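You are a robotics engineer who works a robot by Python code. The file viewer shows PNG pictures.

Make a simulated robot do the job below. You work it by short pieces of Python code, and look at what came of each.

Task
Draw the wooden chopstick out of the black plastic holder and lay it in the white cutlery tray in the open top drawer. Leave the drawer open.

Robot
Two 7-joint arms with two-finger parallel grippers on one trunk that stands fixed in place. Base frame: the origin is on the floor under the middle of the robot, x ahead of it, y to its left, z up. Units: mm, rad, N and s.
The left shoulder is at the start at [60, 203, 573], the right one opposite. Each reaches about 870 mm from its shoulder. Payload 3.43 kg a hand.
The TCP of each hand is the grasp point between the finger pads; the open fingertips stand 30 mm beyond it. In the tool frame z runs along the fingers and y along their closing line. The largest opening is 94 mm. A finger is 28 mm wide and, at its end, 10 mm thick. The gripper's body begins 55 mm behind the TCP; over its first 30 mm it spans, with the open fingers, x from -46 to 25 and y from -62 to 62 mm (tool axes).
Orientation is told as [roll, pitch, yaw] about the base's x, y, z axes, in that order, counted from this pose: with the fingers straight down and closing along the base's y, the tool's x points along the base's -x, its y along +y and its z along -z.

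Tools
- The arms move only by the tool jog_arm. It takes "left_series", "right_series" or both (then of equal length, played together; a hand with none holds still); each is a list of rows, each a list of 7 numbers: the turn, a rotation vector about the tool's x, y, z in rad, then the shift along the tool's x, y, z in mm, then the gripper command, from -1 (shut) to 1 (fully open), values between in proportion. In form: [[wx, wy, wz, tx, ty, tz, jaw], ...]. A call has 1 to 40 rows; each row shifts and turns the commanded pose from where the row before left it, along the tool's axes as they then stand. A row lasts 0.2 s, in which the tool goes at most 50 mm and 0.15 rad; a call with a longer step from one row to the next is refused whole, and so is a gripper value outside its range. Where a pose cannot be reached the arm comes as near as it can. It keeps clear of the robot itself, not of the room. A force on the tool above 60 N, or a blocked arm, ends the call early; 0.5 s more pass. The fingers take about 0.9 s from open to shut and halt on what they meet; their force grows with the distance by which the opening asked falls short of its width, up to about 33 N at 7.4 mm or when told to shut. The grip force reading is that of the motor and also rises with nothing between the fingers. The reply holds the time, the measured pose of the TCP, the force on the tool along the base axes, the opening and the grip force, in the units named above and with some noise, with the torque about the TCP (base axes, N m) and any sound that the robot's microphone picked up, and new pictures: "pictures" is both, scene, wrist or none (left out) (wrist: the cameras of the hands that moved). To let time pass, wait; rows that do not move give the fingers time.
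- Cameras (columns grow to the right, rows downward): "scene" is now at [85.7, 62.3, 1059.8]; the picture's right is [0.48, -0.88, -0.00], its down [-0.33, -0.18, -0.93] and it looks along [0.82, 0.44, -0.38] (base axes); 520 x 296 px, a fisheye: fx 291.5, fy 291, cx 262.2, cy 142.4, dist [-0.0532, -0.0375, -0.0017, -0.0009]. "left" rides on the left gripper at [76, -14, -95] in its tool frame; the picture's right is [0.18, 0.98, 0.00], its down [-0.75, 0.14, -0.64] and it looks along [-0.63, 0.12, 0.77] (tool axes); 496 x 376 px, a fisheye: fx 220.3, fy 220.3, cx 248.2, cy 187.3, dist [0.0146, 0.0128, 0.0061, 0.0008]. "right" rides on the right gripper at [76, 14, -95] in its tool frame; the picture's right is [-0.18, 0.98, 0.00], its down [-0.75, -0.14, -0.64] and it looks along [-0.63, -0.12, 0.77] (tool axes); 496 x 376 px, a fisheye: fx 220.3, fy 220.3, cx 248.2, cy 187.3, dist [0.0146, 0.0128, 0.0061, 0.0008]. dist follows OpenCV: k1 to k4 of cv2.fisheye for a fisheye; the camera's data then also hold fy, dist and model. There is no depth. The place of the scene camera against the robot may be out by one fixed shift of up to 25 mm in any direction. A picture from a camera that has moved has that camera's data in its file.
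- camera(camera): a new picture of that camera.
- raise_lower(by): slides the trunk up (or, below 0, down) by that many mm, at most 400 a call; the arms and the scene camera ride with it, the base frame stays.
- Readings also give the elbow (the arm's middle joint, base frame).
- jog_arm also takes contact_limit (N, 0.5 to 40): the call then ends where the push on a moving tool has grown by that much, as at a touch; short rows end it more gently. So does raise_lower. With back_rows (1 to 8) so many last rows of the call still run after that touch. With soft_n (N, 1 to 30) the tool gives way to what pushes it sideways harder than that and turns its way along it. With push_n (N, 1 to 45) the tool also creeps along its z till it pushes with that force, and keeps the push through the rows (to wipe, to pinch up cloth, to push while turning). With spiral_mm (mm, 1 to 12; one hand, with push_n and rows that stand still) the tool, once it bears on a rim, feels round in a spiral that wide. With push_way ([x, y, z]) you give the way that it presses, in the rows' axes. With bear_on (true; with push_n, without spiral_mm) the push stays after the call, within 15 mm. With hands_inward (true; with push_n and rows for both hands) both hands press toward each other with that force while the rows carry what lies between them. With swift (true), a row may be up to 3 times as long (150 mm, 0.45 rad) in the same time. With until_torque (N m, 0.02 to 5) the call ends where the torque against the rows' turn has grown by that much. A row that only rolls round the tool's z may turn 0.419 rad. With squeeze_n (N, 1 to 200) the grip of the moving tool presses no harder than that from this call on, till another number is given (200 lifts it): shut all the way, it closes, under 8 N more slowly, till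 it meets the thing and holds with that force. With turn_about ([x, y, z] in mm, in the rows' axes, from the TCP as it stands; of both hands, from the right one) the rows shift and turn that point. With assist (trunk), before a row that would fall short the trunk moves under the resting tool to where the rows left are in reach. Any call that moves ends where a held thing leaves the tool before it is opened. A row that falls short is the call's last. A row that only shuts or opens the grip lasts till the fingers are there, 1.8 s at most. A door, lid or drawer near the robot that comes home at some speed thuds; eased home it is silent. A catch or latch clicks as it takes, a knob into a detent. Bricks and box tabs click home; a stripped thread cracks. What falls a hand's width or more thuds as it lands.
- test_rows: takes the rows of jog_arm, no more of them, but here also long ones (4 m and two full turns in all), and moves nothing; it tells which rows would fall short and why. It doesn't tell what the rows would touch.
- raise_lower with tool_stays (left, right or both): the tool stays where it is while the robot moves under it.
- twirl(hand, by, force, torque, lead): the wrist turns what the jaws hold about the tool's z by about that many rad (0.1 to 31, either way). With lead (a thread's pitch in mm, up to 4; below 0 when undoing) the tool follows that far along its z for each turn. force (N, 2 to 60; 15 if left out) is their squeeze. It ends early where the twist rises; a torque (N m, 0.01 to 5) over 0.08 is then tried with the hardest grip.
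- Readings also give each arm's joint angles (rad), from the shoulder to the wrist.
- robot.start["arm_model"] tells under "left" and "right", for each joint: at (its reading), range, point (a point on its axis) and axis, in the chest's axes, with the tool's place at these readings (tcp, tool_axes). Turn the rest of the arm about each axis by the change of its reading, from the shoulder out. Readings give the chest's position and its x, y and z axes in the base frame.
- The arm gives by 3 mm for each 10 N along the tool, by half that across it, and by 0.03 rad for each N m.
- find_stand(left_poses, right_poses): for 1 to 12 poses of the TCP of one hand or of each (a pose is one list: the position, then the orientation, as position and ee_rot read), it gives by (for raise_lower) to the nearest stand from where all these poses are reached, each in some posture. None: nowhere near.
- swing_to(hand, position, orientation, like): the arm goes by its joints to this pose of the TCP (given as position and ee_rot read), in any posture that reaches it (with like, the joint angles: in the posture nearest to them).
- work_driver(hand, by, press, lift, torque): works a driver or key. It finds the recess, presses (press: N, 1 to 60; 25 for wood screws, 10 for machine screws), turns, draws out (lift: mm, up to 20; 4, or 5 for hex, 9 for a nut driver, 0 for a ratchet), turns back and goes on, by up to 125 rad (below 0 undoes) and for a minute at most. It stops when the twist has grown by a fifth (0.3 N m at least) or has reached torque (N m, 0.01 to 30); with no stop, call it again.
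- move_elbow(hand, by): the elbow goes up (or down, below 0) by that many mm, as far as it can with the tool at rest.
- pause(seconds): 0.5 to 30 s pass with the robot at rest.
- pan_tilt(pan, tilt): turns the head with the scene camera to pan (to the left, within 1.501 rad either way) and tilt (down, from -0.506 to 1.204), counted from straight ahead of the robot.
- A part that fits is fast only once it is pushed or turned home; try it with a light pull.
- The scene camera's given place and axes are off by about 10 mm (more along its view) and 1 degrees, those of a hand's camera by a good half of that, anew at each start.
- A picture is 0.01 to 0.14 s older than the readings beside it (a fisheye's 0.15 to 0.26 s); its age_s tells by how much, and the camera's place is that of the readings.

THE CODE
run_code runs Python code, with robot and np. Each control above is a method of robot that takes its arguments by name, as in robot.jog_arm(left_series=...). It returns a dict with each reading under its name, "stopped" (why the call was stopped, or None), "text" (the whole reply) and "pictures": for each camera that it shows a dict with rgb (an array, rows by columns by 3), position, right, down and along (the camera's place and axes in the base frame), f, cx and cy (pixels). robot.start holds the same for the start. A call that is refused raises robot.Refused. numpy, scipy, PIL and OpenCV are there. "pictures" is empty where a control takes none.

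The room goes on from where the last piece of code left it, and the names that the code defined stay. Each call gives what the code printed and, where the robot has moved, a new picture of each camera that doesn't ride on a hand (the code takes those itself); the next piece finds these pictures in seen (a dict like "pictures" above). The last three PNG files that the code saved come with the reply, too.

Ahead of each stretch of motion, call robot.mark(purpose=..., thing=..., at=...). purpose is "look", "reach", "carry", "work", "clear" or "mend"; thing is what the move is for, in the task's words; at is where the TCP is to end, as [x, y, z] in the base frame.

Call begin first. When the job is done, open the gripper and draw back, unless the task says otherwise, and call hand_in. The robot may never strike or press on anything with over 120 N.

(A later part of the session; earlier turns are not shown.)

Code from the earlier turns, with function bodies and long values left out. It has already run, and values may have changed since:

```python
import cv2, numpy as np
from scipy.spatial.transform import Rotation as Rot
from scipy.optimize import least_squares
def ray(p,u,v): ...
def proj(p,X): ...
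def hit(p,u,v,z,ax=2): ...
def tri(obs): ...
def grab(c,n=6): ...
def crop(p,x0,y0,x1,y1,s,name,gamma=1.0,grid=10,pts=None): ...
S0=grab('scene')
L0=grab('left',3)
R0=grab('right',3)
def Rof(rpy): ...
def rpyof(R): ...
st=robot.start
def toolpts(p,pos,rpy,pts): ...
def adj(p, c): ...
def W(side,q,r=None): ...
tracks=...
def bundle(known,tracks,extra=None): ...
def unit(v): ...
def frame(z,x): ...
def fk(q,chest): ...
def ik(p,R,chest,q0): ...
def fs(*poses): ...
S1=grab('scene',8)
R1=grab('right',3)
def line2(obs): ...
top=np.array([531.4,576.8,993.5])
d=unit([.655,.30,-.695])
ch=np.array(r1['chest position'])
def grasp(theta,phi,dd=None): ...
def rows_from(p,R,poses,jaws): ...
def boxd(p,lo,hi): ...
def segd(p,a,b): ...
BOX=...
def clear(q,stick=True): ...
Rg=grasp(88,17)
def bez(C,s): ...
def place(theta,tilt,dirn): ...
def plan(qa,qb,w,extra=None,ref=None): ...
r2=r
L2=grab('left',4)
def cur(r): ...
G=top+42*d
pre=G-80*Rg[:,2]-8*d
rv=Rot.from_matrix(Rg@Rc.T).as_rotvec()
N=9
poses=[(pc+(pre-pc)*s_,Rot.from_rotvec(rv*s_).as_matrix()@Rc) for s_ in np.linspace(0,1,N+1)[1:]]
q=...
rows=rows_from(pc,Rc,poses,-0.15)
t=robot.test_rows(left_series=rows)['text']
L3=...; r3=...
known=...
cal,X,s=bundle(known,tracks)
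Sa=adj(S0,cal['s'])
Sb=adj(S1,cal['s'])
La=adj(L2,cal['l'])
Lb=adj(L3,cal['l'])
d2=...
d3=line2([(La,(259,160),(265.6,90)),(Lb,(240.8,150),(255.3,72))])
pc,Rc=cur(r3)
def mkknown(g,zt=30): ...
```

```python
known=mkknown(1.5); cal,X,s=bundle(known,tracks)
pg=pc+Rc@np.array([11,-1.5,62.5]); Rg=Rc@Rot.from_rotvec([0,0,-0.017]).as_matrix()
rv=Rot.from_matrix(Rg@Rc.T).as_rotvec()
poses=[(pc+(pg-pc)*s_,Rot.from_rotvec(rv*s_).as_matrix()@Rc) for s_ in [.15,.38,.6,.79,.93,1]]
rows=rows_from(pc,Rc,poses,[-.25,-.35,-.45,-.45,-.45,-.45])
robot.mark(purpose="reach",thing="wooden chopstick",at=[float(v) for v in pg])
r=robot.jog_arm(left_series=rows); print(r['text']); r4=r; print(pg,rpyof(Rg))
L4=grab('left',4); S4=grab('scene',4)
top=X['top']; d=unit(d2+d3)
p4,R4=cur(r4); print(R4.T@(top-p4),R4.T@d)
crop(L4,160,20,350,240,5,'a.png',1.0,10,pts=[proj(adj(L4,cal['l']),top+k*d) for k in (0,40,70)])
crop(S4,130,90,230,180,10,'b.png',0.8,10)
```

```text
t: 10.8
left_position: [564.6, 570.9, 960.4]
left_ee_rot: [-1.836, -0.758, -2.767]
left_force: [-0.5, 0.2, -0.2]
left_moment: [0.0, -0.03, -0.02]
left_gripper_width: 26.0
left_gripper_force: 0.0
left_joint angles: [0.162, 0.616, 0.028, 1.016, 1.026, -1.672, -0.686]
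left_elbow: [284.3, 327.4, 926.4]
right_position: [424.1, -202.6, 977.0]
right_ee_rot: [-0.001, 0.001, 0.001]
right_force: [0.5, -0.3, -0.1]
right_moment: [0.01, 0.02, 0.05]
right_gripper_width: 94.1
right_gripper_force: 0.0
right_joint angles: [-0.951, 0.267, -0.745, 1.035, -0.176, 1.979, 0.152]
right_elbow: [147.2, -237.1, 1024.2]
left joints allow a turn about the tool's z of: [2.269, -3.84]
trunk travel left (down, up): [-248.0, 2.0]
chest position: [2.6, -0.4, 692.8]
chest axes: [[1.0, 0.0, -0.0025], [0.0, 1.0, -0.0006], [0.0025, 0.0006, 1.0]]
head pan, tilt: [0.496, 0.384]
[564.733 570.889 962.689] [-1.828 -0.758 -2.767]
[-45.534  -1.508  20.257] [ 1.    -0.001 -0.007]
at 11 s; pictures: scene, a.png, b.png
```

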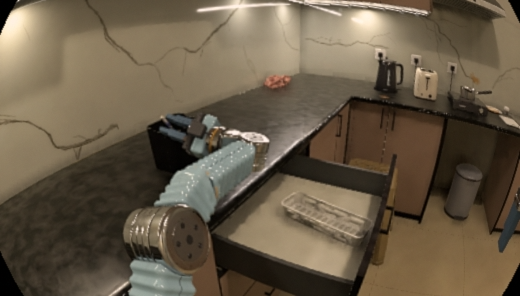

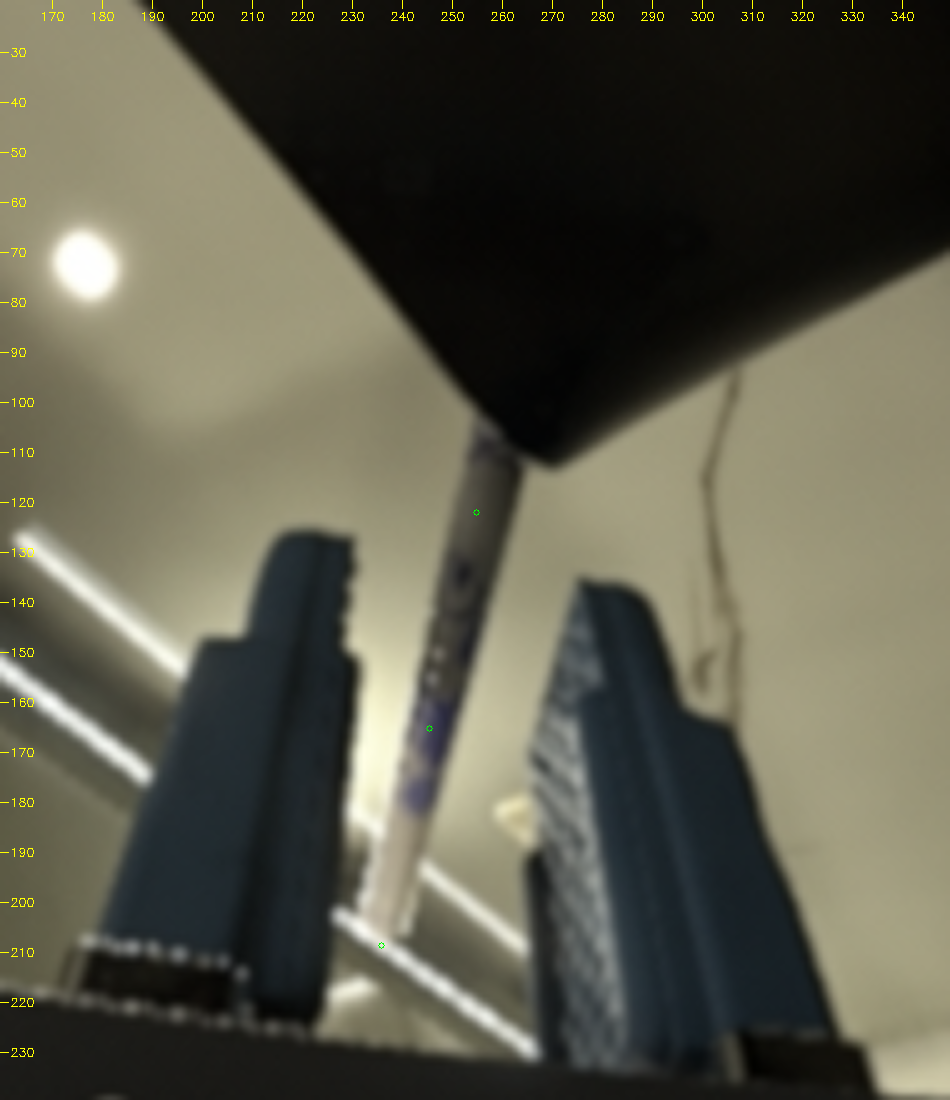

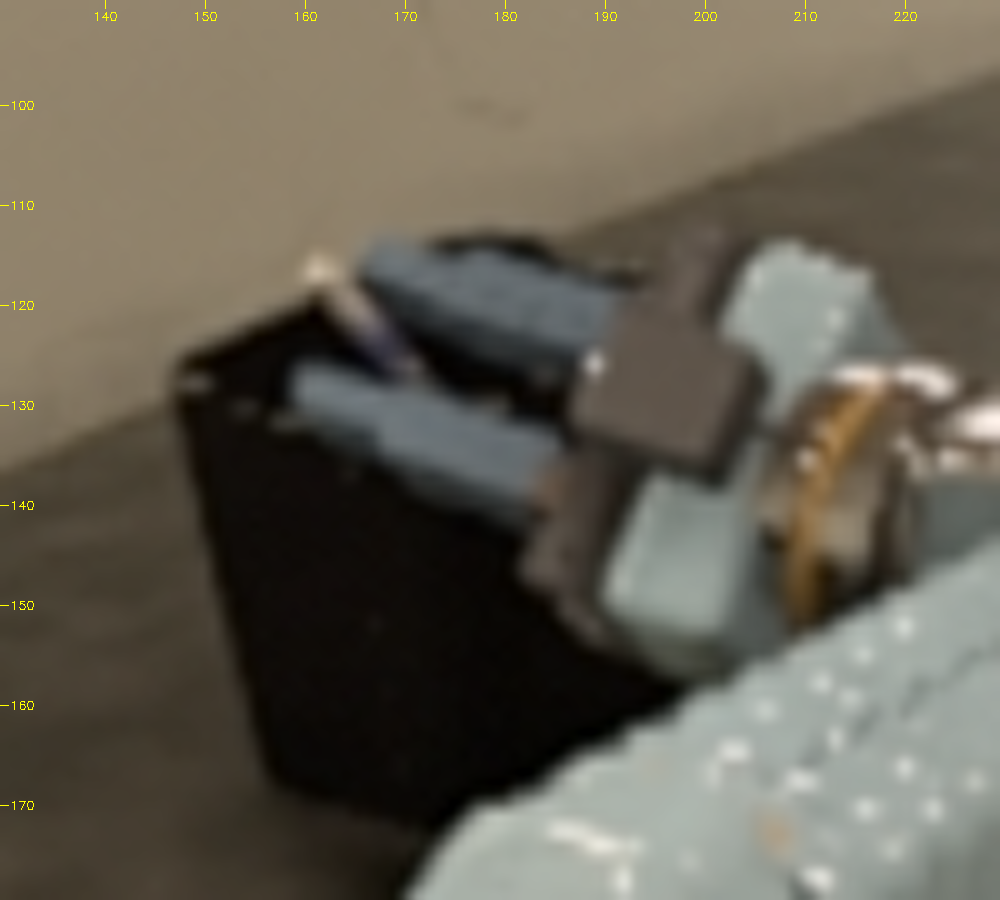

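```python
r=robot.jog_arm(left_series=[[0,0,0,0,-1.5,1,-.55],[0,0,0,0,0,0,-1],[0,0,0,0,0,0,-1]],squeeze_n=20); print(r['text']); r5=r
L5=grab('left',4); S5=grab('scene',4)
crop(L5,160,20,350,240,5,'a.png',1.0,10,pts=[proj(adj(L5,cal['l']),top+k*d) for k in (0,40,70)])
crop(S5,130,90,230,180,10,'b.png',0.8,10)
```

```text
t: 12.4
left_position: [565.0, 572.1, 962.4]
left_ee_rot: [-1.833, -0.756, -2.767]
left_force: [0.4, 0.0, 0.0]
left_mean force: [0.34, 0.24, 0.04]
left_moment: [-0.01, 0.0, -0.02]
left_gripper_width: 5.8
left_gripper_force: 20.8
left_joint angles: [0.162, 0.623, 0.026, 1.002, 1.025, -1.669, -0.689]
left_elbow: [282.9, 326.3, 923.0]
right_position: [424.2, -202.5, 977.0]
right_ee_rot: [-0.001, 0.001, 0.001]
right_force: [0.3, 0.1, -0.4]
right_mean force: [0.16, 0.12, 0.02]
right_moment: [0.01, -0.03, 0.02]
right_gripper_width: 94.1
right_gripper_force: 0.1
right_joint angles: [-0.951, 0.267, -0.745, 1.035, -0.176, 1.979, 0.152]
right_elbow: [147.2, -237.1, 1024.2]
left joints allow a turn about the tool's z of: [2.269, -3.84]
trunk travel left (down, up): [-248.0, 2.0]
chest position: [2.6, -0.3, 692.8]
chest axes: [[1.0, 0.0, -0.0025], [0.0, 1.0, -0.0007], [0.0025, 0.0007, 1.0]]
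head pan, tilt: [0.496, 0.384]
at 12 s; pictures: scene, a.png, b.png
```

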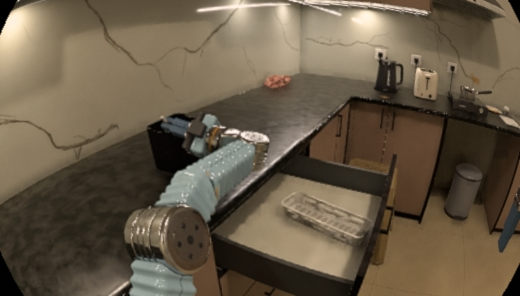

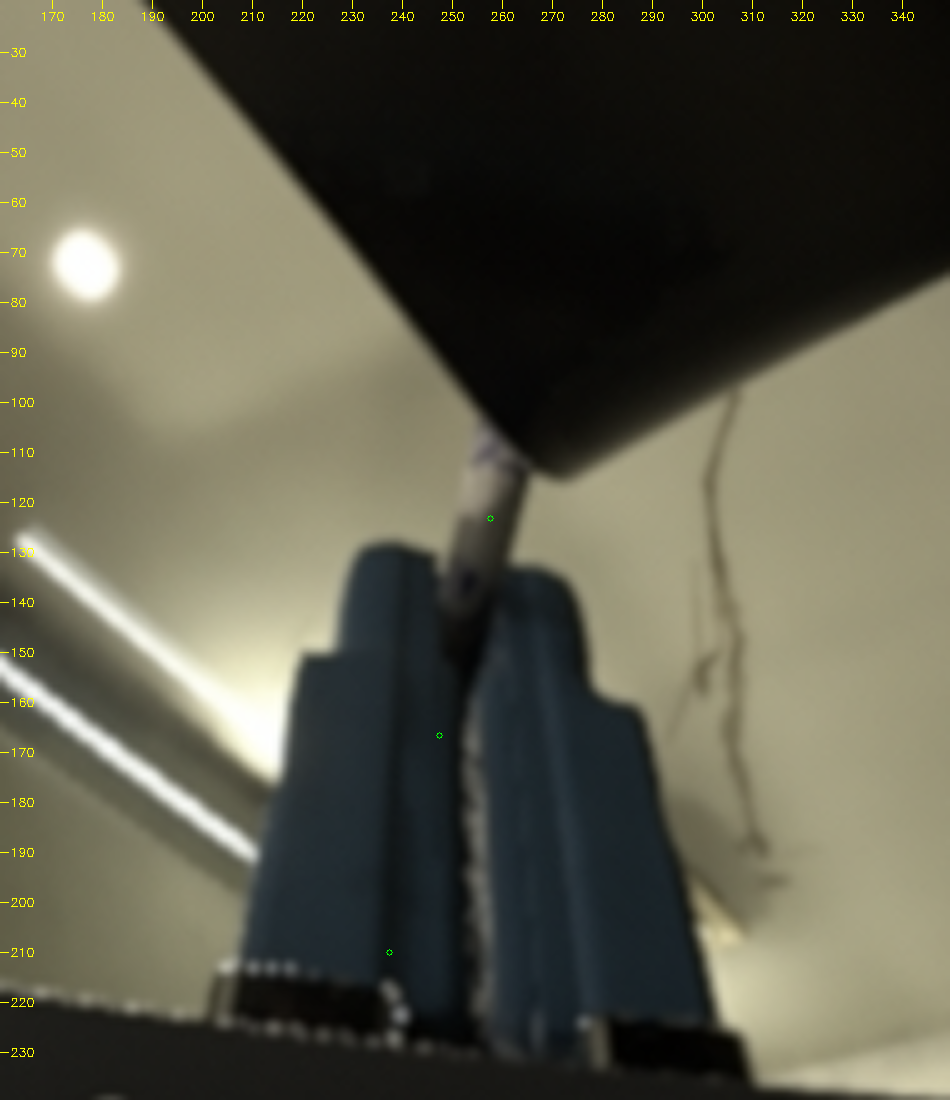

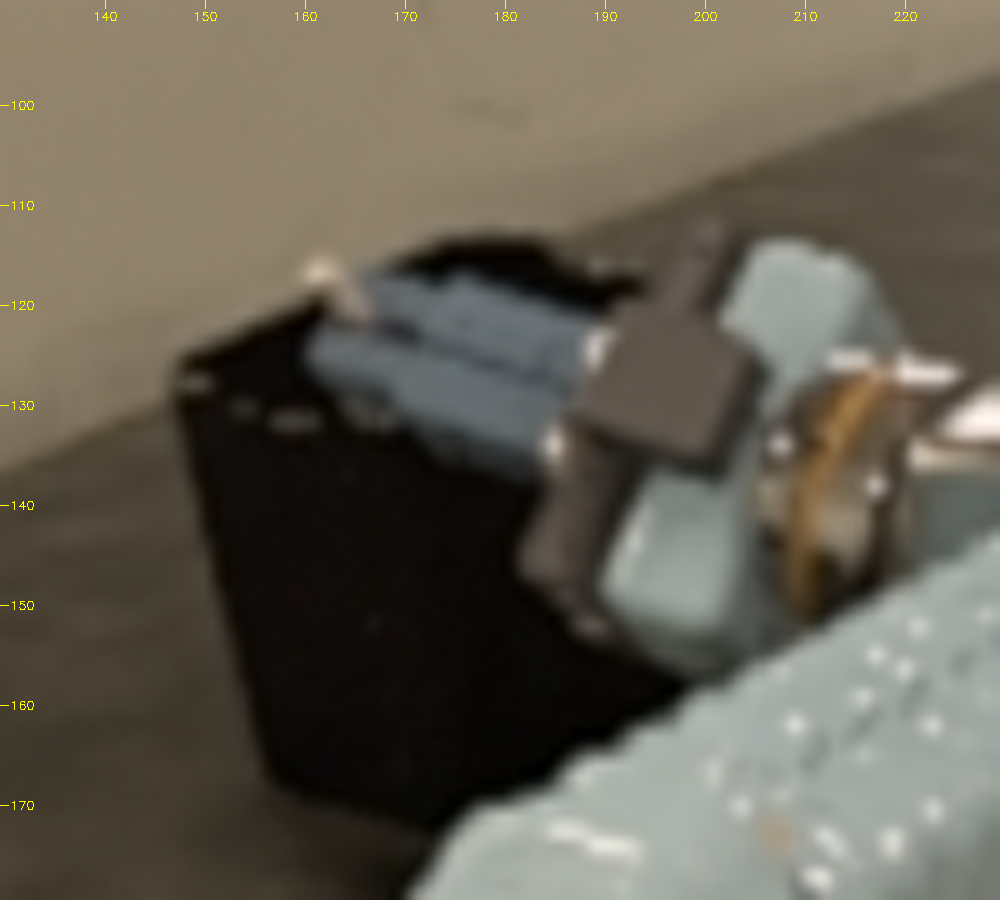

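```python
pc,Rc=cur(r5)
pout=pc-120*d+np.array([0,0,72])
sm=lambda s:s*s*(3-2*s)
poses=[(pc+(pout-pc)*(0.7*sm(s_)+0.3*s_),Rc) for s_ in np.linspace(0,1,11)[1:]]
rows=rows_from(pc,Rc,poses,-1)
t=robot.test_rows(left_series=rows)['text']; print(t,pout)
if 'every row' in t:
    robot.mark(purpose="carry",thing="wooden chopstick",at=[float(v) for v in pout])
    r=robot.jog_arm(left_series=rows); print(r['text']); r6=r
    L6=grab('left',4); S6=grab('scene',8)
    p6,R6=cur(r6)
    crop(L6,0,0,496,376,2,'a.png',1.0,20,pts=[proj(adj(L6,cal['l']),p6+R6@[k,0,19]) for k in (20,40,60,80)])
    crop(S6,110,40,230,180,8,'b.png',0.8,10,pts=[proj(adj(S6,cal['s']),p6+R6@[k,0,19]) for k in (-45,155,205)])
    crop(S6,270,175,385,260,11,'c.png',1.2,10)
```

```text
every row is in reach [ 483.628  541.055 1116.952]
t: 14.9
left_position: [484.8, 542.7, 1118.1]
left_ee_rot: [-1.833, -0.756, -2.767]
left_force: [0.0, 0.1, -1.0]
left_moment: [-0.01, 0.0, 0.0]
left_gripper_width: 5.8
left_gripper_force: 20.5
left_joint angles: [0.021, 0.379, 0.035, 0.965, 0.986, -1.648, -1.011]
left_elbow: [220.2, 307.4, 981.6]
right_position: [424.2, -202.6, 976.9]
right_ee_rot: [-0.001, 0.001, 0.001]
right_force: [0.6, -0.2, -0.2]
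right_moment: [0.0, 0.02, -0.02]
right_gripper_width: 94.1
right_gripper_force: 0.0
right_joint angles: [-0.949, 0.269, -0.745, 1.033, -0.176, 1.979, 0.152]
right_elbow: [150.9, -240.8, 1026.8]
left joints allow a turn about the tool's z of: [1.92, -4.014]
trunk travel left (down, up): [-248.0, 2.0]
chest position: [2.4, -0.4, 692.7]
chest axes: [[1.0, 0.0, -0.0023], [0.0, 1.0, -0.0005], [0.0023, 0.0005, 1.0]]
head pan, tilt: [0.496, 0.384]
at 15 s; pictures: scene, a.png, b.png, c.png
```

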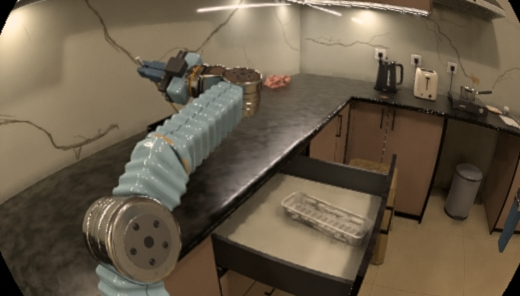

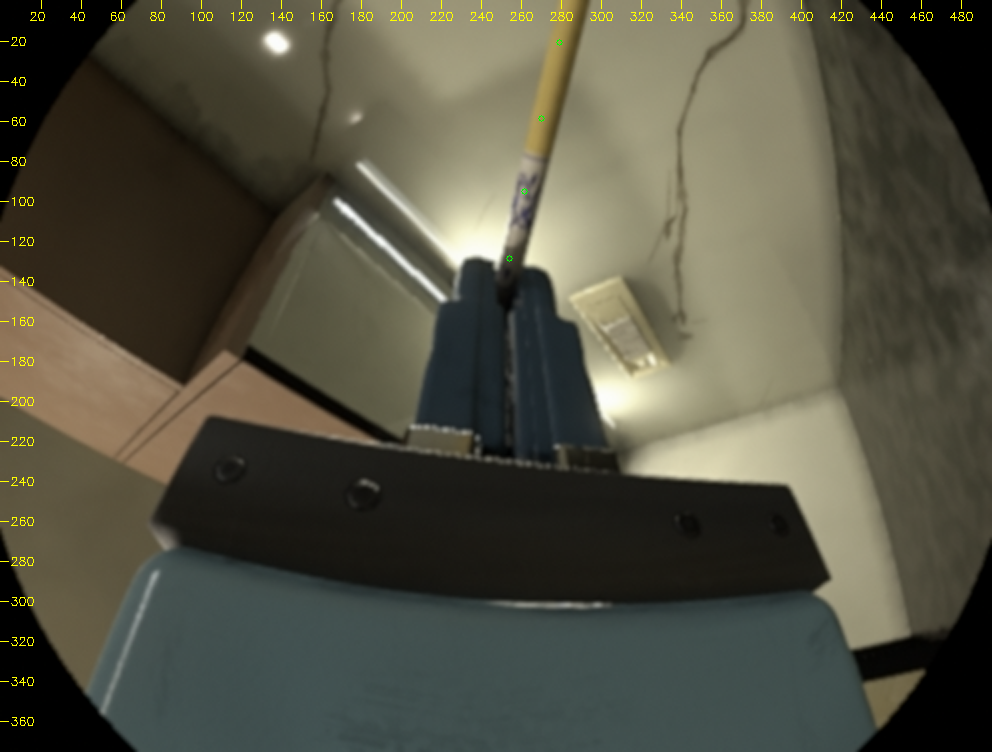

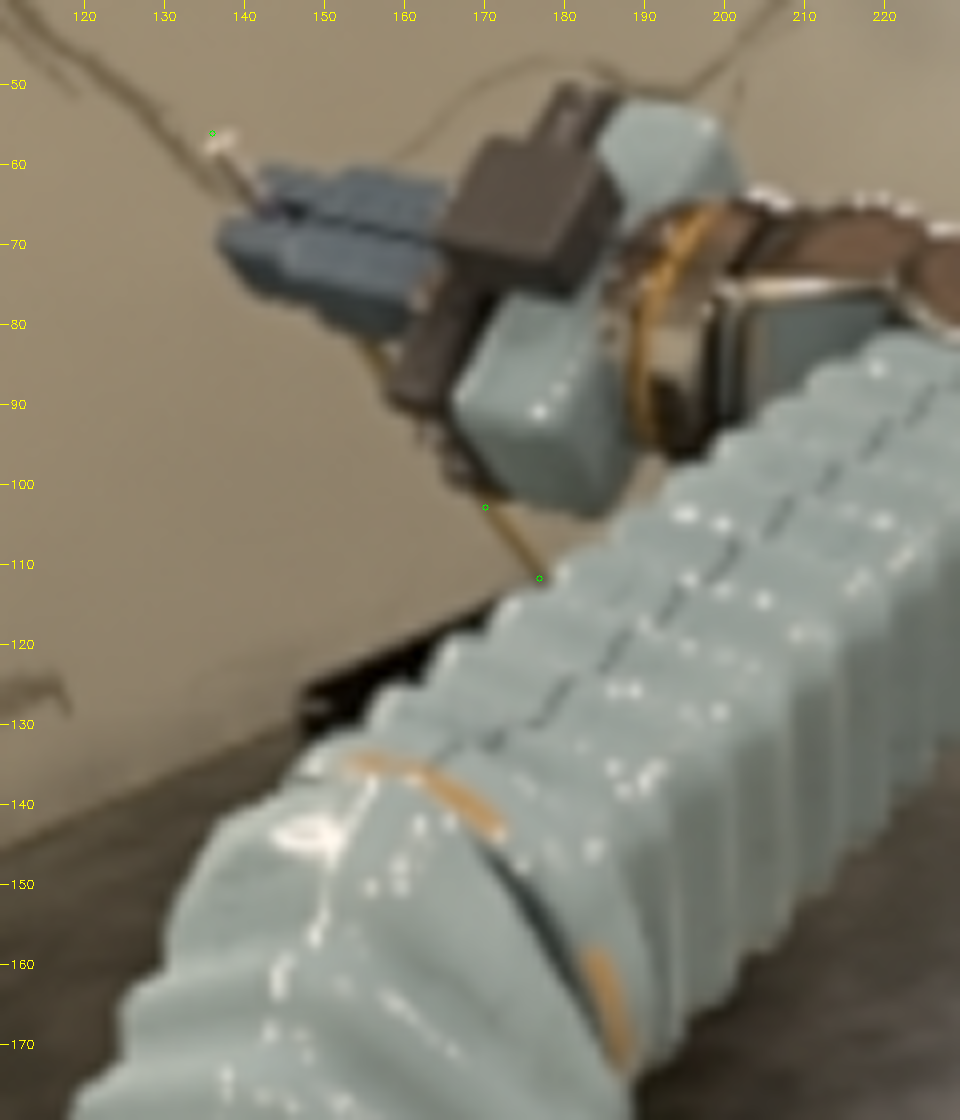

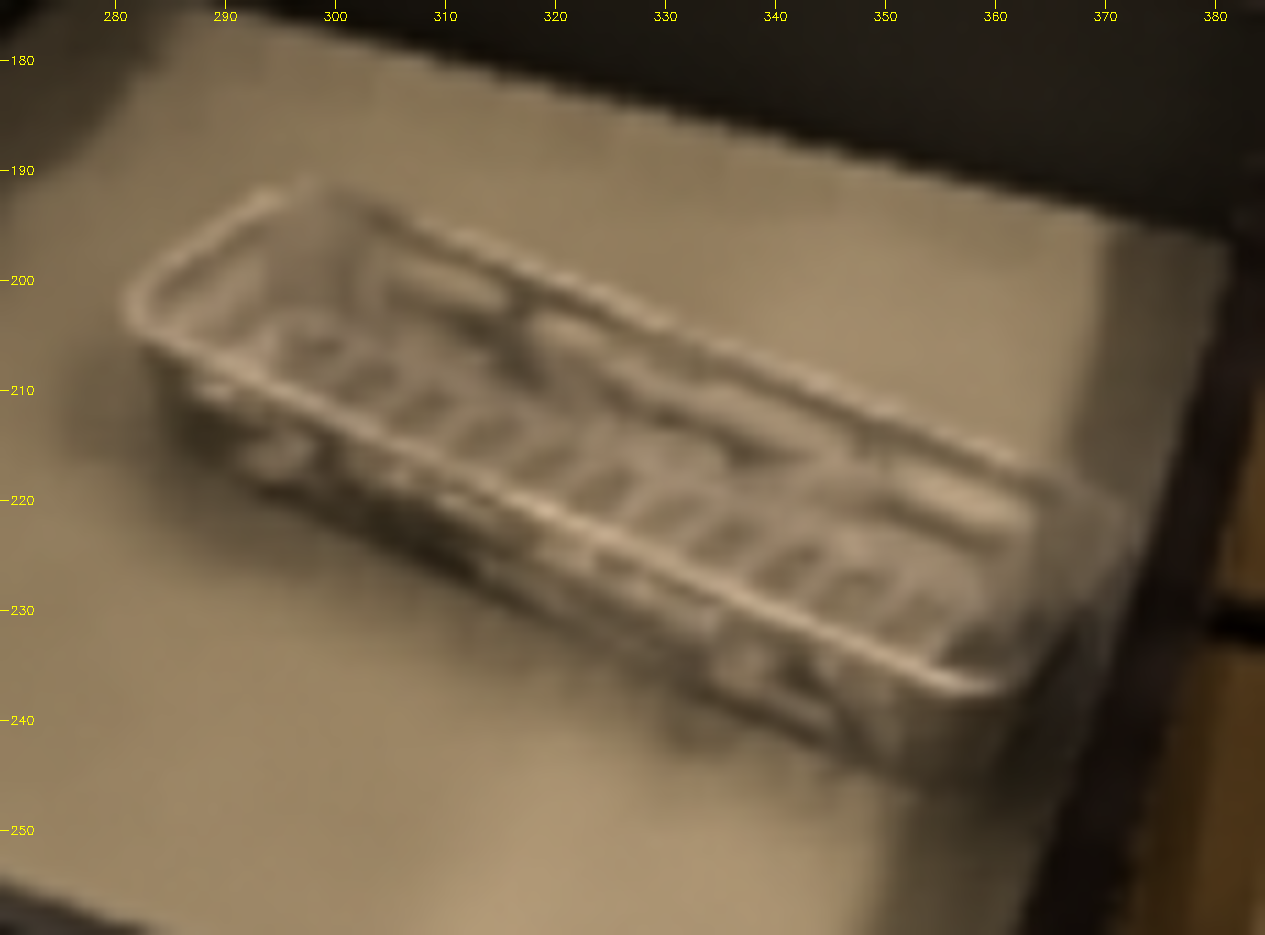

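```python
def rrect(x,n=12):
    cx,cy,z,ang,Lx,Wd,rad=x
    a=np.array([np.sin(ang),np.cos(ang),0]); b=np.array([a[1],-a[0],0]); pts=[]
    for k,(sa,sb) in enumerate([(1,1),(-1,1),(-1,-1),(1,-1)]):
        for t in np.linspace(0,np.pi/2,n)+k*np.pi/2:
            pts.append(np.array([cx,cy,z])+a*(sa*(Lx/2-rad)+rad*np.cos(t))+b*(sb*(Wd/2-rad)+rad*np.sin(t)))
    pts.append(pts[0]); out=[]
    for p,q in zip(pts[:-1],pts[1:]):
        m=max(1,int(np.linalg.norm(q-p)/20)); out+=[p+(q-p)*i/m for i in range(m)]
    return np.array(out+[out[0]])
def polyd(U,uv):
    A,B=U[:-1],U[1:]; t=np.clip(((uv-A)*(B-A)).sum(1)/(((B-A)**2).sum(1)+1e-9),0,1)
    D=uv-A-t[:,None]*(B-A); n=np.linalg.norm(D,axis=1); i=n.argmin(); e=B[i]-A[i]
    return n[i]*np.sign(e[0]*D[i][1]-e[1]*D[i][0])
rimobs=[('s',S6,[(281.7,202.5),(283,204.7),(291.5,208.8),(304,214.3),(319,220.8),(340,230),(355,236.3),(359,237),(363,234.5),(367,229.3),(371,222.5),(367,219),(350,211.8),(329,203.7),(311,196.3),(298,191.3),(293.5,192.7),(286,198)]),
('s',S0,[(283.8,168.7),(286,171.5),(303,177.7),(329,188),(357,199),(365,202),(369,201),(375,194.5),(379,188.5),(360,179),(335,170.3),(300,159.3),(296,160.3)]),
('r',R1,[(405,183),(425,183.2),(445,184.7),(448,187),(443,196),(436,205.5),(414,207),(398,207.3)]),
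('r',R0,[(445,212.5),(467,211.8),(462,223.5),(432,235.7)])]
def fitrim(obs,x0):
    def f(x):
        Pm=rrect(x,6); r_=[]
        for k,p,uvs in obs:
            pp=adj(p,cal[k]); U=np.array([proj(pp,q) for q in Pm]); r_+=[polyd(U,np.array(uv)) for uv in uvs]
        return r_
    s=least_squares(f,x0,x_scale=[1,1,1,.005,1,1,1]); return s.x,s.fun
rim,fun=fitrim(rimobs,[797,235,675,.22,280,100,18]); print(rim,np.round(fun,1))
ta=np.array([np.sin(rim[3]),np.cos(rim[3]),0]); tn=np.array([ta[1],-ta[0],0]); tc=rim[:2]
Rp=place(88,30,ta); pp=np.r_[tc,645]-83*ta-19*Rp[:,2]; pab=pp+[-55,-5,205]
qo=np.array(r6['left_joint angles'])
Rab=place(88,33,ta)
qa,e=ik(pab,Rab,ch,np.array([-.3,.7,-.3,1,0,1.1,-1.7])); print(pab,qa,e)
def stickclear(P_,R_):
    pts=[P_+R_@np.array([k,0,19]) for k in (215,170,120,60)]
    return {k:min(boxd(c,*b) for c in pts) for k,b in BOX.items()}
def extra(q):
    P_,R_,_=fk(q,ch); c=stickclear(P_,R_)
    return [0.2*max(0,42-c['holder']),0.15*max(0,55-c['counter'])]
C2=plan(qo,qa,0.003,extra)
for s_ in np.linspace(0,1,16):
    q=bez(C2,s_);P_,R_,J=fk(q,ch); print(P_.round(),(P_+R_@[215,0,19]).round(),q,{k:round(v) for k,v in stickclear(P_,R_).items()},round(min(clear(q,False).values())))
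```

```text
[798.459 238.317 675.657   0.233 283.894  97.745  20.264] [ 0.1 -0.1 -0.   0.2  0.5  0.6  0.5 -0.2 -0.1  0.1  0.2  0.1 -0.4  0.
  0.1 -0.6 -0.4 -0.1  0.9 -0.2  0.2 -0.  -0.3 -1.1 -0.6  0.1  0.5 -0.4
 -0.4 -0.2 -0.   0.6 -0.5 -0.3 -0.2 -0.2 -0.4  0.3  0.1 -0.5 -0.2  0.5
  0.4]
[714.931 154.097 866.444] [-0.388  0.743 -0.341  0.702 -0.084  1.195 -1.69 ] 0.0013440357882975288
[ 482.  542. 1121.] [624. 618. 977.] [ 0.021  0.379  0.035  0.965  0.986 -1.648 -1.011] {'counter': 165, 'holder': 37, 'front': 575, 'side': 333} 76
[ 524.  537. 1137.] [660. 608. 984.] [ 0.002  0.398  0.005  0.962  0.919 -1.464 -1.057] {'counter': 172, 'holder': 44, 'front': 568, 'side': 347} 77
[ 569.  524. 1147.] [693. 595. 986.] [-0.015  0.419 -0.027  0.96   0.85  -1.277 -1.102] {'counter': 174, 'holder': 46, 'front': 556, 'side': 356} 78
[ 613.  505. 1152.] [723. 579. 982.] [-0.031  0.439 -0.058  0.958  0.781 -1.086 -1.147] {'counter': 170, 'holder': 42, 'front': 540, 'side': 362} 78
[ 655.  479. 1149.] [749. 561. 973.] [-0.047  0.46  -0.09   0.955  0.711 -0.895 -1.192] {'counter': 161, 'holder': 45, 'front': 520, 'side': 364} 79
[ 694.  448. 1140.] [770. 542. 961.] [-0.065  0.48  -0.12   0.948  0.64  -0.702 -1.237] {'counter': 149, 'holder': 62, 'front': 498, 'side': 364} 81
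[ 728.  413. 1124.] [787. 522. 947.] [-0.086  0.501 -0.15   0.938  0.568 -0.508 -1.283] {'counter': 135, 'holder': 85, 'front': 471, 'side': 362} 83
[ 755.  376. 1102.] [799. 502. 932.] [-0.109  0.521 -0.178  0.923  0.495 -0.315 -1.329] {'counter': 120, 'holder': 108, 'front': 437, 'side': 357} 85
[ 774.  338. 1076.] [807. 481. 918.] [-0.136  0.542 -0.204  0.905  0.422 -0.121 -1.375] {'counter': 106, 'holder': 129, 'front': 397, 'side': 352} 89
[ 785.  300. 1047.] [810. 461. 906.] [-0.167  0.564 -0.228  0.882  0.348  0.071 -1.421] {'counter': 94, 'holder': 147, 'front': 353, 'side': 346} 93
[ 788.  265. 1016.] [811. 442. 896.] [-0.2    0.586 -0.251  0.856  0.274  0.262 -1.467] {'counter': 84, 'holder': 164, 'front': 311, 'side': 340} 98
[784. 233. 985.] [808. 424. 887.] [-0.237  0.611 -0.271  0.826  0.2    0.452 -1.513] {'counter': 75, 'holder': 179, 'front': 272, 'side': 333} 103
[774. 206. 954.] [802. 406. 880.] [-0.275  0.638 -0.29   0.795  0.127  0.64  -1.558] {'counter': 68, 'holder': 193, 'front': 236, 'side': 325} 109
[758. 183. 924.] [794. 390. 873.] [-0.314  0.668 -0.308  0.762  0.055  0.827 -1.603] {'counter': 61, 'holder': 205, 'front': 203, 'side': 314} 115
[738. 166. 895.] [784. 375. 866.] [-0.352  0.703 -0.324  0.731 -0.016  1.012 -1.647] {'counter': 56, 'holder': 217, 'front': 175, 'side': 287} 96
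[715. 154. 866.] [771. 362. 857.] [-0.388  0.743 -0.341  0.702 -0.084  1.195 -1.69 ] {'counter': 53, 'holder': 226, 'front': 152, 'side': 255} 76
at 15 s; pictures: none, as the robot has not moved
```

```python
pc,Rc=cur(r6); pf,Rf,_=fk(qo,ch); off=pc-pf; ro=Rot.from_matrix(Rc@Rf.T).as_rotvec()
u=np.linspace(0,1,29)[1:]; ss=0.55*u+0.45*sm(u)
poses=[(fk(bez(C2,s_),ch)[0]+off*(1-s_),Rot.from_rotvec(ro*(1-s_)).as_matrix()@fk(bez(C2,s_),ch)[1]) for s_ in ss]
rows=rows_from(pc,Rc,poses,-1)
print(np.linalg.norm(np.array(rows)[:,:3],axis=1).max(),np.linalg.norm(np.array(rows)[:,3:6],axis=1).max())
t=robot.test_rows(left_series=rows)['text']; print(t)
if 'every row' in t:
    robot.mark(purpose="carry",thing="wooden chopstick",at=[float(v) for v in pp])
    r=robot.jog_arm(left_series=rows); print(r['text']); r7=r; print(pab,rpyof(Rab))
    L7=grab('left',6); S7=grab('scene',8); R7=grab('right',4)
    p7,R7_=cur(r7)
    crop(L7,0,0,496,376,3,'a.png',1.0,20,pts=[proj(adj(L7,cal['l']),q) for q in rrect(rim,4)])
    crop(S7,130,60,420,296,5,'b.png',0.8,10,pts=[proj(adj(S7,cal['s']),p7+R7_@[k,0,19]) for k in (-45,205)])
    crop(R7,350,150,496,340,6,'c.png',0.8,10,pts=[proj(adj(R7,cal['r']),p7+R7_@[k,0,19]) for k in (-45,100,205)])
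```

```text
0.15596951713146712 33.12206841736883
every row is in reach
Traceback (most recent call last):
  File "code22", line 10, in <module>
    r=robot.jog_arm(left_series=rows); print(r['text']); r7=r; print(pab,rpyof(Rab))
Refused: row 12 steps farther than a row can; nothing moved
at 15 s; pictures: scene
```

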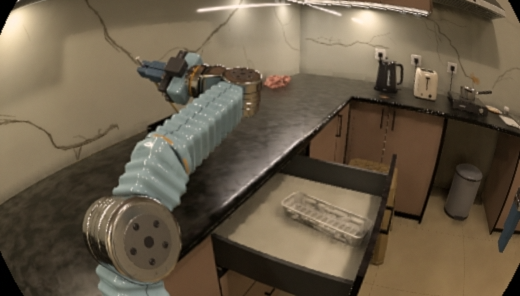

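```python
u=np.linspace(0,1,31)[1:]; ss=0.6*u+0.4*sm(u)
poses=[(fk(bez(C2,s_),ch)[0]+off*(1-s_),Rot.from_rotvec(ro*(1-s_)).as_matrix()@fk(bez(C2,s_),ch)[1]) for s_ in ss]
rows=rows_from(pc,Rc,poses,-1)
print(np.linalg.norm(np.array(rows)[:,:3],axis=1).max(),np.linalg.norm(np.array(rows)[:,3:6],axis=1).max())
t=robot.test_rows(left_series=rows)['text']; print(t)
if 'every row' in t:
    robot.mark(purpose="carry",thing="wooden chopstick",at=[float(v) for v in pp])
    r=robot.jog_arm(left_series=rows); print(r['text']); r7=r; print(pab,rpyof(Rab))
    L7=grab('left',6); S7=grab('scene',8); R7=grab('right',4)
    p7,R7_=cur(r7)
    crop(L7,0,0,496,376,3,'a.png',1.0,20,pts=[proj(adj(L7,cal['l']),q) for q in rrect(rim,4)])
    crop(S7,130,60,420,296,5,'b.png',0.8,10,pts=[proj(adj(S7,cal['s']),p7+R7_@[k,0,19]) for k in (-45,205)])
    crop(R7,350,150,496,340,6,'c.png',0.8,10,pts=[proj(adj(R7,cal['r']),p7+R7_@[k,0,19]) for k in (-45,100,205)])
```

```text
0.14261073829099044 30.30216278659228
every row is in reach
t: 21.3
left_position: [713.8, 152.3, 865.8]
left_ee_rot: [0.576, 0.027, -1.785]
left_force: [-0.5, -0.3, -0.2]
left_moment: [0.0, -0.03, 0.0]
left_gripper_width: 5.8
left_gripper_force: 20.4
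left_joint angles: [-0.478, 0.754, -0.567, 0.723, 0.101, 1.189, -1.754]
left_elbow: [299.6, 185.2, 945.5]
right_position: [424.1, -203.3, 976.8]
right_ee_rot: [0.0, 0.001, 0.001]
right_force: [-0.6, 1.0, -0.6]
right_moment: [-0.03, 0.0, -0.02]
right_gripper_width: 94.1
right_gripper_force: 0.0
right_joint angles: [-0.951, 0.267, -0.745, 1.033, -0.176, 1.979, 0.152]
right_elbow: [150.9, -240.8, 1026.8]
left joints allow a turn about the tool's z of: [1.396, -5.061]
trunk travel left (down, up): [-248.0, 2.0]
chest position: [2.6, -0.9, 692.5]
chest axes: [[1.0, 0.0, -0.0026], [0.0, 1.0, 0.0001], [0.0026, -0.0001, 1.0]]
head pan, tilt: [0.496, 0.384]
[714.931 154.097 866.444] [ 0.576  0.029 -1.784]
at 21 s; pictures: scene, a.png, b.png, c.png
```

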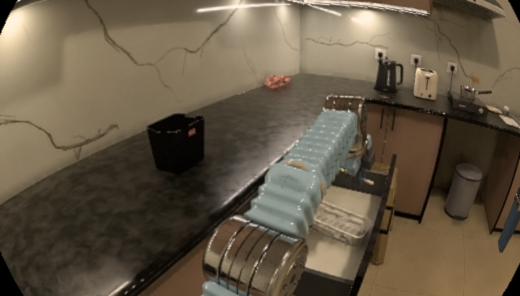

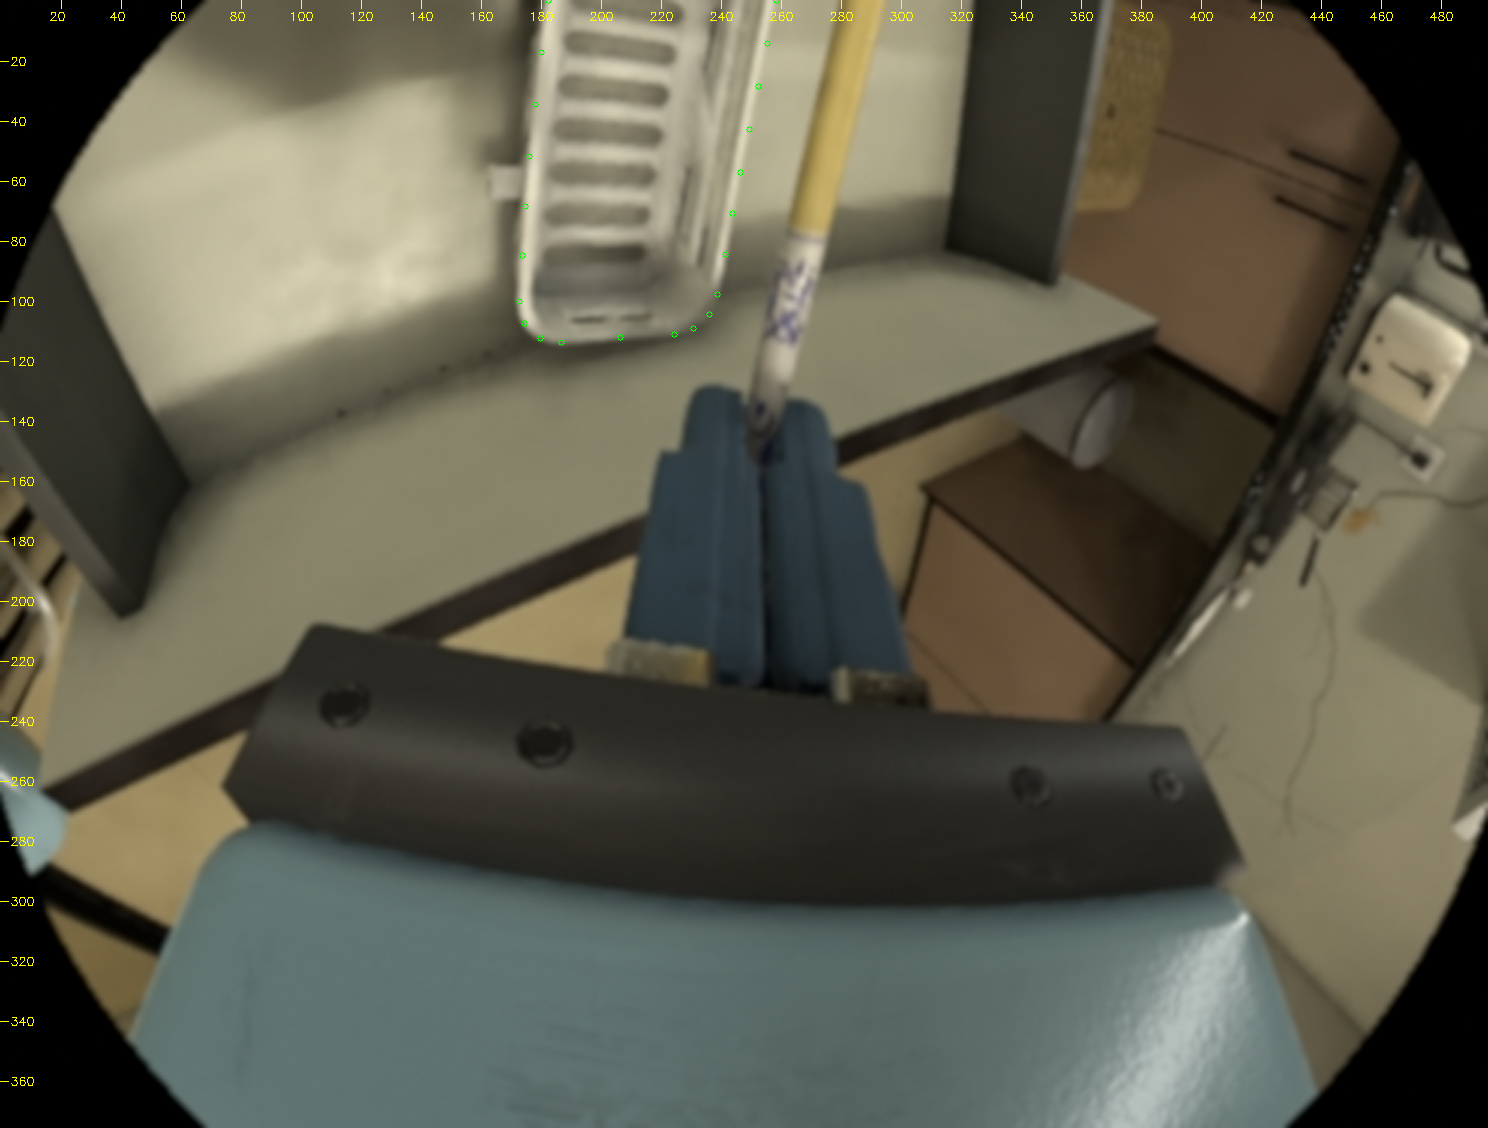

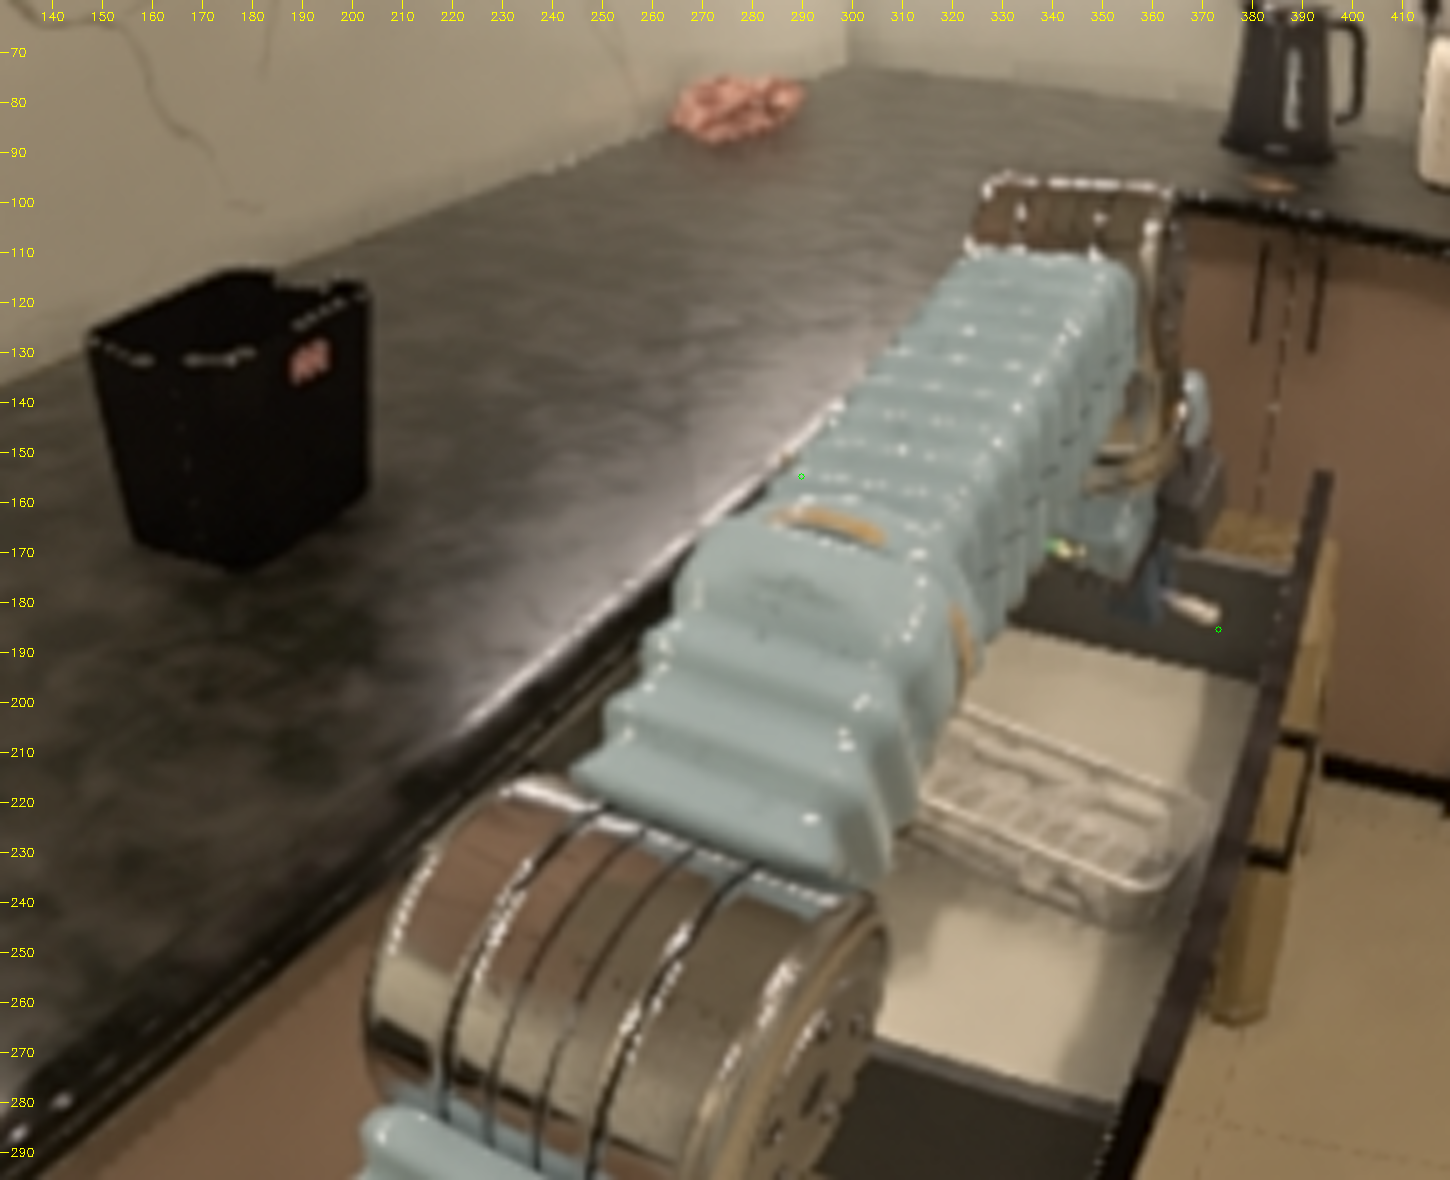

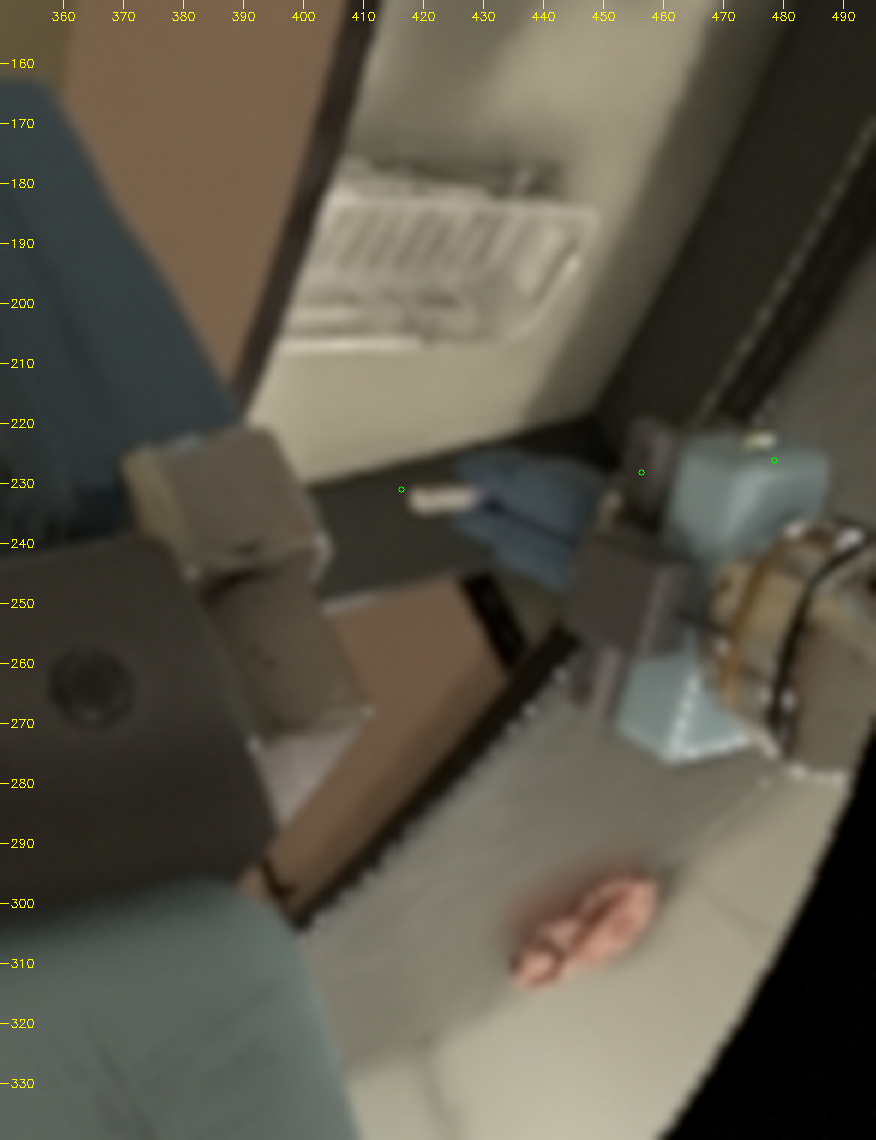

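```python
pc,Rc=cur(r7)
Rp=place(90,30,ta)
ph=np.r_[tc,705]+5*tn-83*ta-19*Rp[:,2]
rv=Rot.from_matrix(Rp@Rc.T).as_rotvec()
u=np.linspace(0,1,11)[1:]; ss=0.4*u+0.6*sm(u)
poses=[(pc+(ph-pc)*s_,Rot.from_rotvec(rv*s_).as_matrix()@Rc) for s_ in ss]
q=np.array(r7['left_joint angles'])
for p_,R_ in poses:
    q,e=ik(p_,R_,ch,q); print(p_.round(),round(e,1),{k:round(v) for k,v in clear(q,False).items()},round(stickclear(p_,R_)['counter']))
rows=rows_from(pc,Rc,poses,-1)
t=robot.test_rows(left_series=rows)['text']; print(t)
if 'every row' in t:
    r=robot.jog_arm(left_series=rows); print(r['text']); r8=r; print(ph,rpyof(Rp))
    L8=grab('left',6); S8=grab('scene',8); R8=grab('right',6)
    p8,R8_=cur(r8)
    crop(L8,0,0,496,376,3,'a.png',1.0,20,pts=[proj(adj(L8,cal['l']),q) for q in rrect(rim,4)])
    crop(S8,250,140,410,280,8,'b.png',0.9,10,pts=[proj(adj(S8,cal['s']),p8+R8_@[k,0,19]) for k in (-45,205)])
    crop(R8,380,150,496,260,10,'c.png',0.9,10,pts=[proj(adj(R8,cal['r']),p8+R8_@[k,0,19]) for k in (-45,100,205)])
```

```text
[717. 153. 858.] 0.0 {'counter': 132, 'holder': 316, 'front': 70, 'side': 178} 46
[723. 153. 845.] 0.0 {'counter': 132, 'holder': 315, 'front': 65, 'side': 173} 36
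[729. 154. 830.] 0.0 {'counter': 132, 'holder': 314, 'front': 61, 'side': 166} 29
[736. 155. 812.] 0.0 {'counter': 132, 'holder': 313, 'front': 55, 'side': 159} 28
[744. 155. 794.] 0.0 {'counter': 129, 'holder': 312, 'front': 49, 'side': 154} 27
[752. 156. 775.] 0.0 {'counter': 122, 'holder': 311, 'front': 46, 'side': 150} 28
[760. 157. 757.] 0.0 {'counter': 117, 'holder': 310, 'front': 47, 'side': 136} 38
[766. 158. 742.] 0.0 {'counter': 115, 'holder': 309, 'front': 44, 'side': 123} 50
[771. 158. 730.] 0.0 {'counter': 114, 'holder': 309, 'front': 40, 'side': 113} 62
[775. 159. 721.] 0.0 {'counter': 113, 'holder': 308, 'front': 36, 'side': 105} 69
every row is in reach
t: 23.6
left_position: [774.8, 156.8, 723.6]
left_ee_rot: [0.525, 0.004, -1.801]
left_force: [0.2, -0.4, -0.3]
left_moment: [-0.02, -0.01, 0.0]
left_gripper_width: 5.8
left_gripper_force: 20.0
left_joint angles: [-0.314, 0.991, -0.525, 0.665, 0.211, 1.042, -1.831]
left_elbow: [355.5, 186.8, 871.4]
right_position: [424.2, -203.3, 976.8]
right_ee_rot: [0.0, 0.001, 0.001]
right_force: [-0.1, -0.3, -0.7]
right_moment: [0.03, 0.0, -0.03]
right_gripper_width: 94.1
right_gripper_force: 0.1
right_joint angles: [-0.951, 0.267, -0.745, 1.033, -0.176, 1.979, 0.152]
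right_elbow: [150.9, -240.8, 1026.8]
left joints allow a turn about the tool's z of: [1.222, -5.061]
trunk travel left (down, up): [-248.0, 2.0]
chest position: [2.8, -0.9, 692.3]
chest axes: [[1.0, 0.0, -0.0029], [0.0, 1.0, 0.0001], [0.0029, -0.0001, 1.0]]
head pan, tilt: [0.496, 0.384]
[774.943 158.591 721.454] [ 0.524  0.    -1.803]
at 24 s; pictures: scene, a.png, b.png, c.png
```

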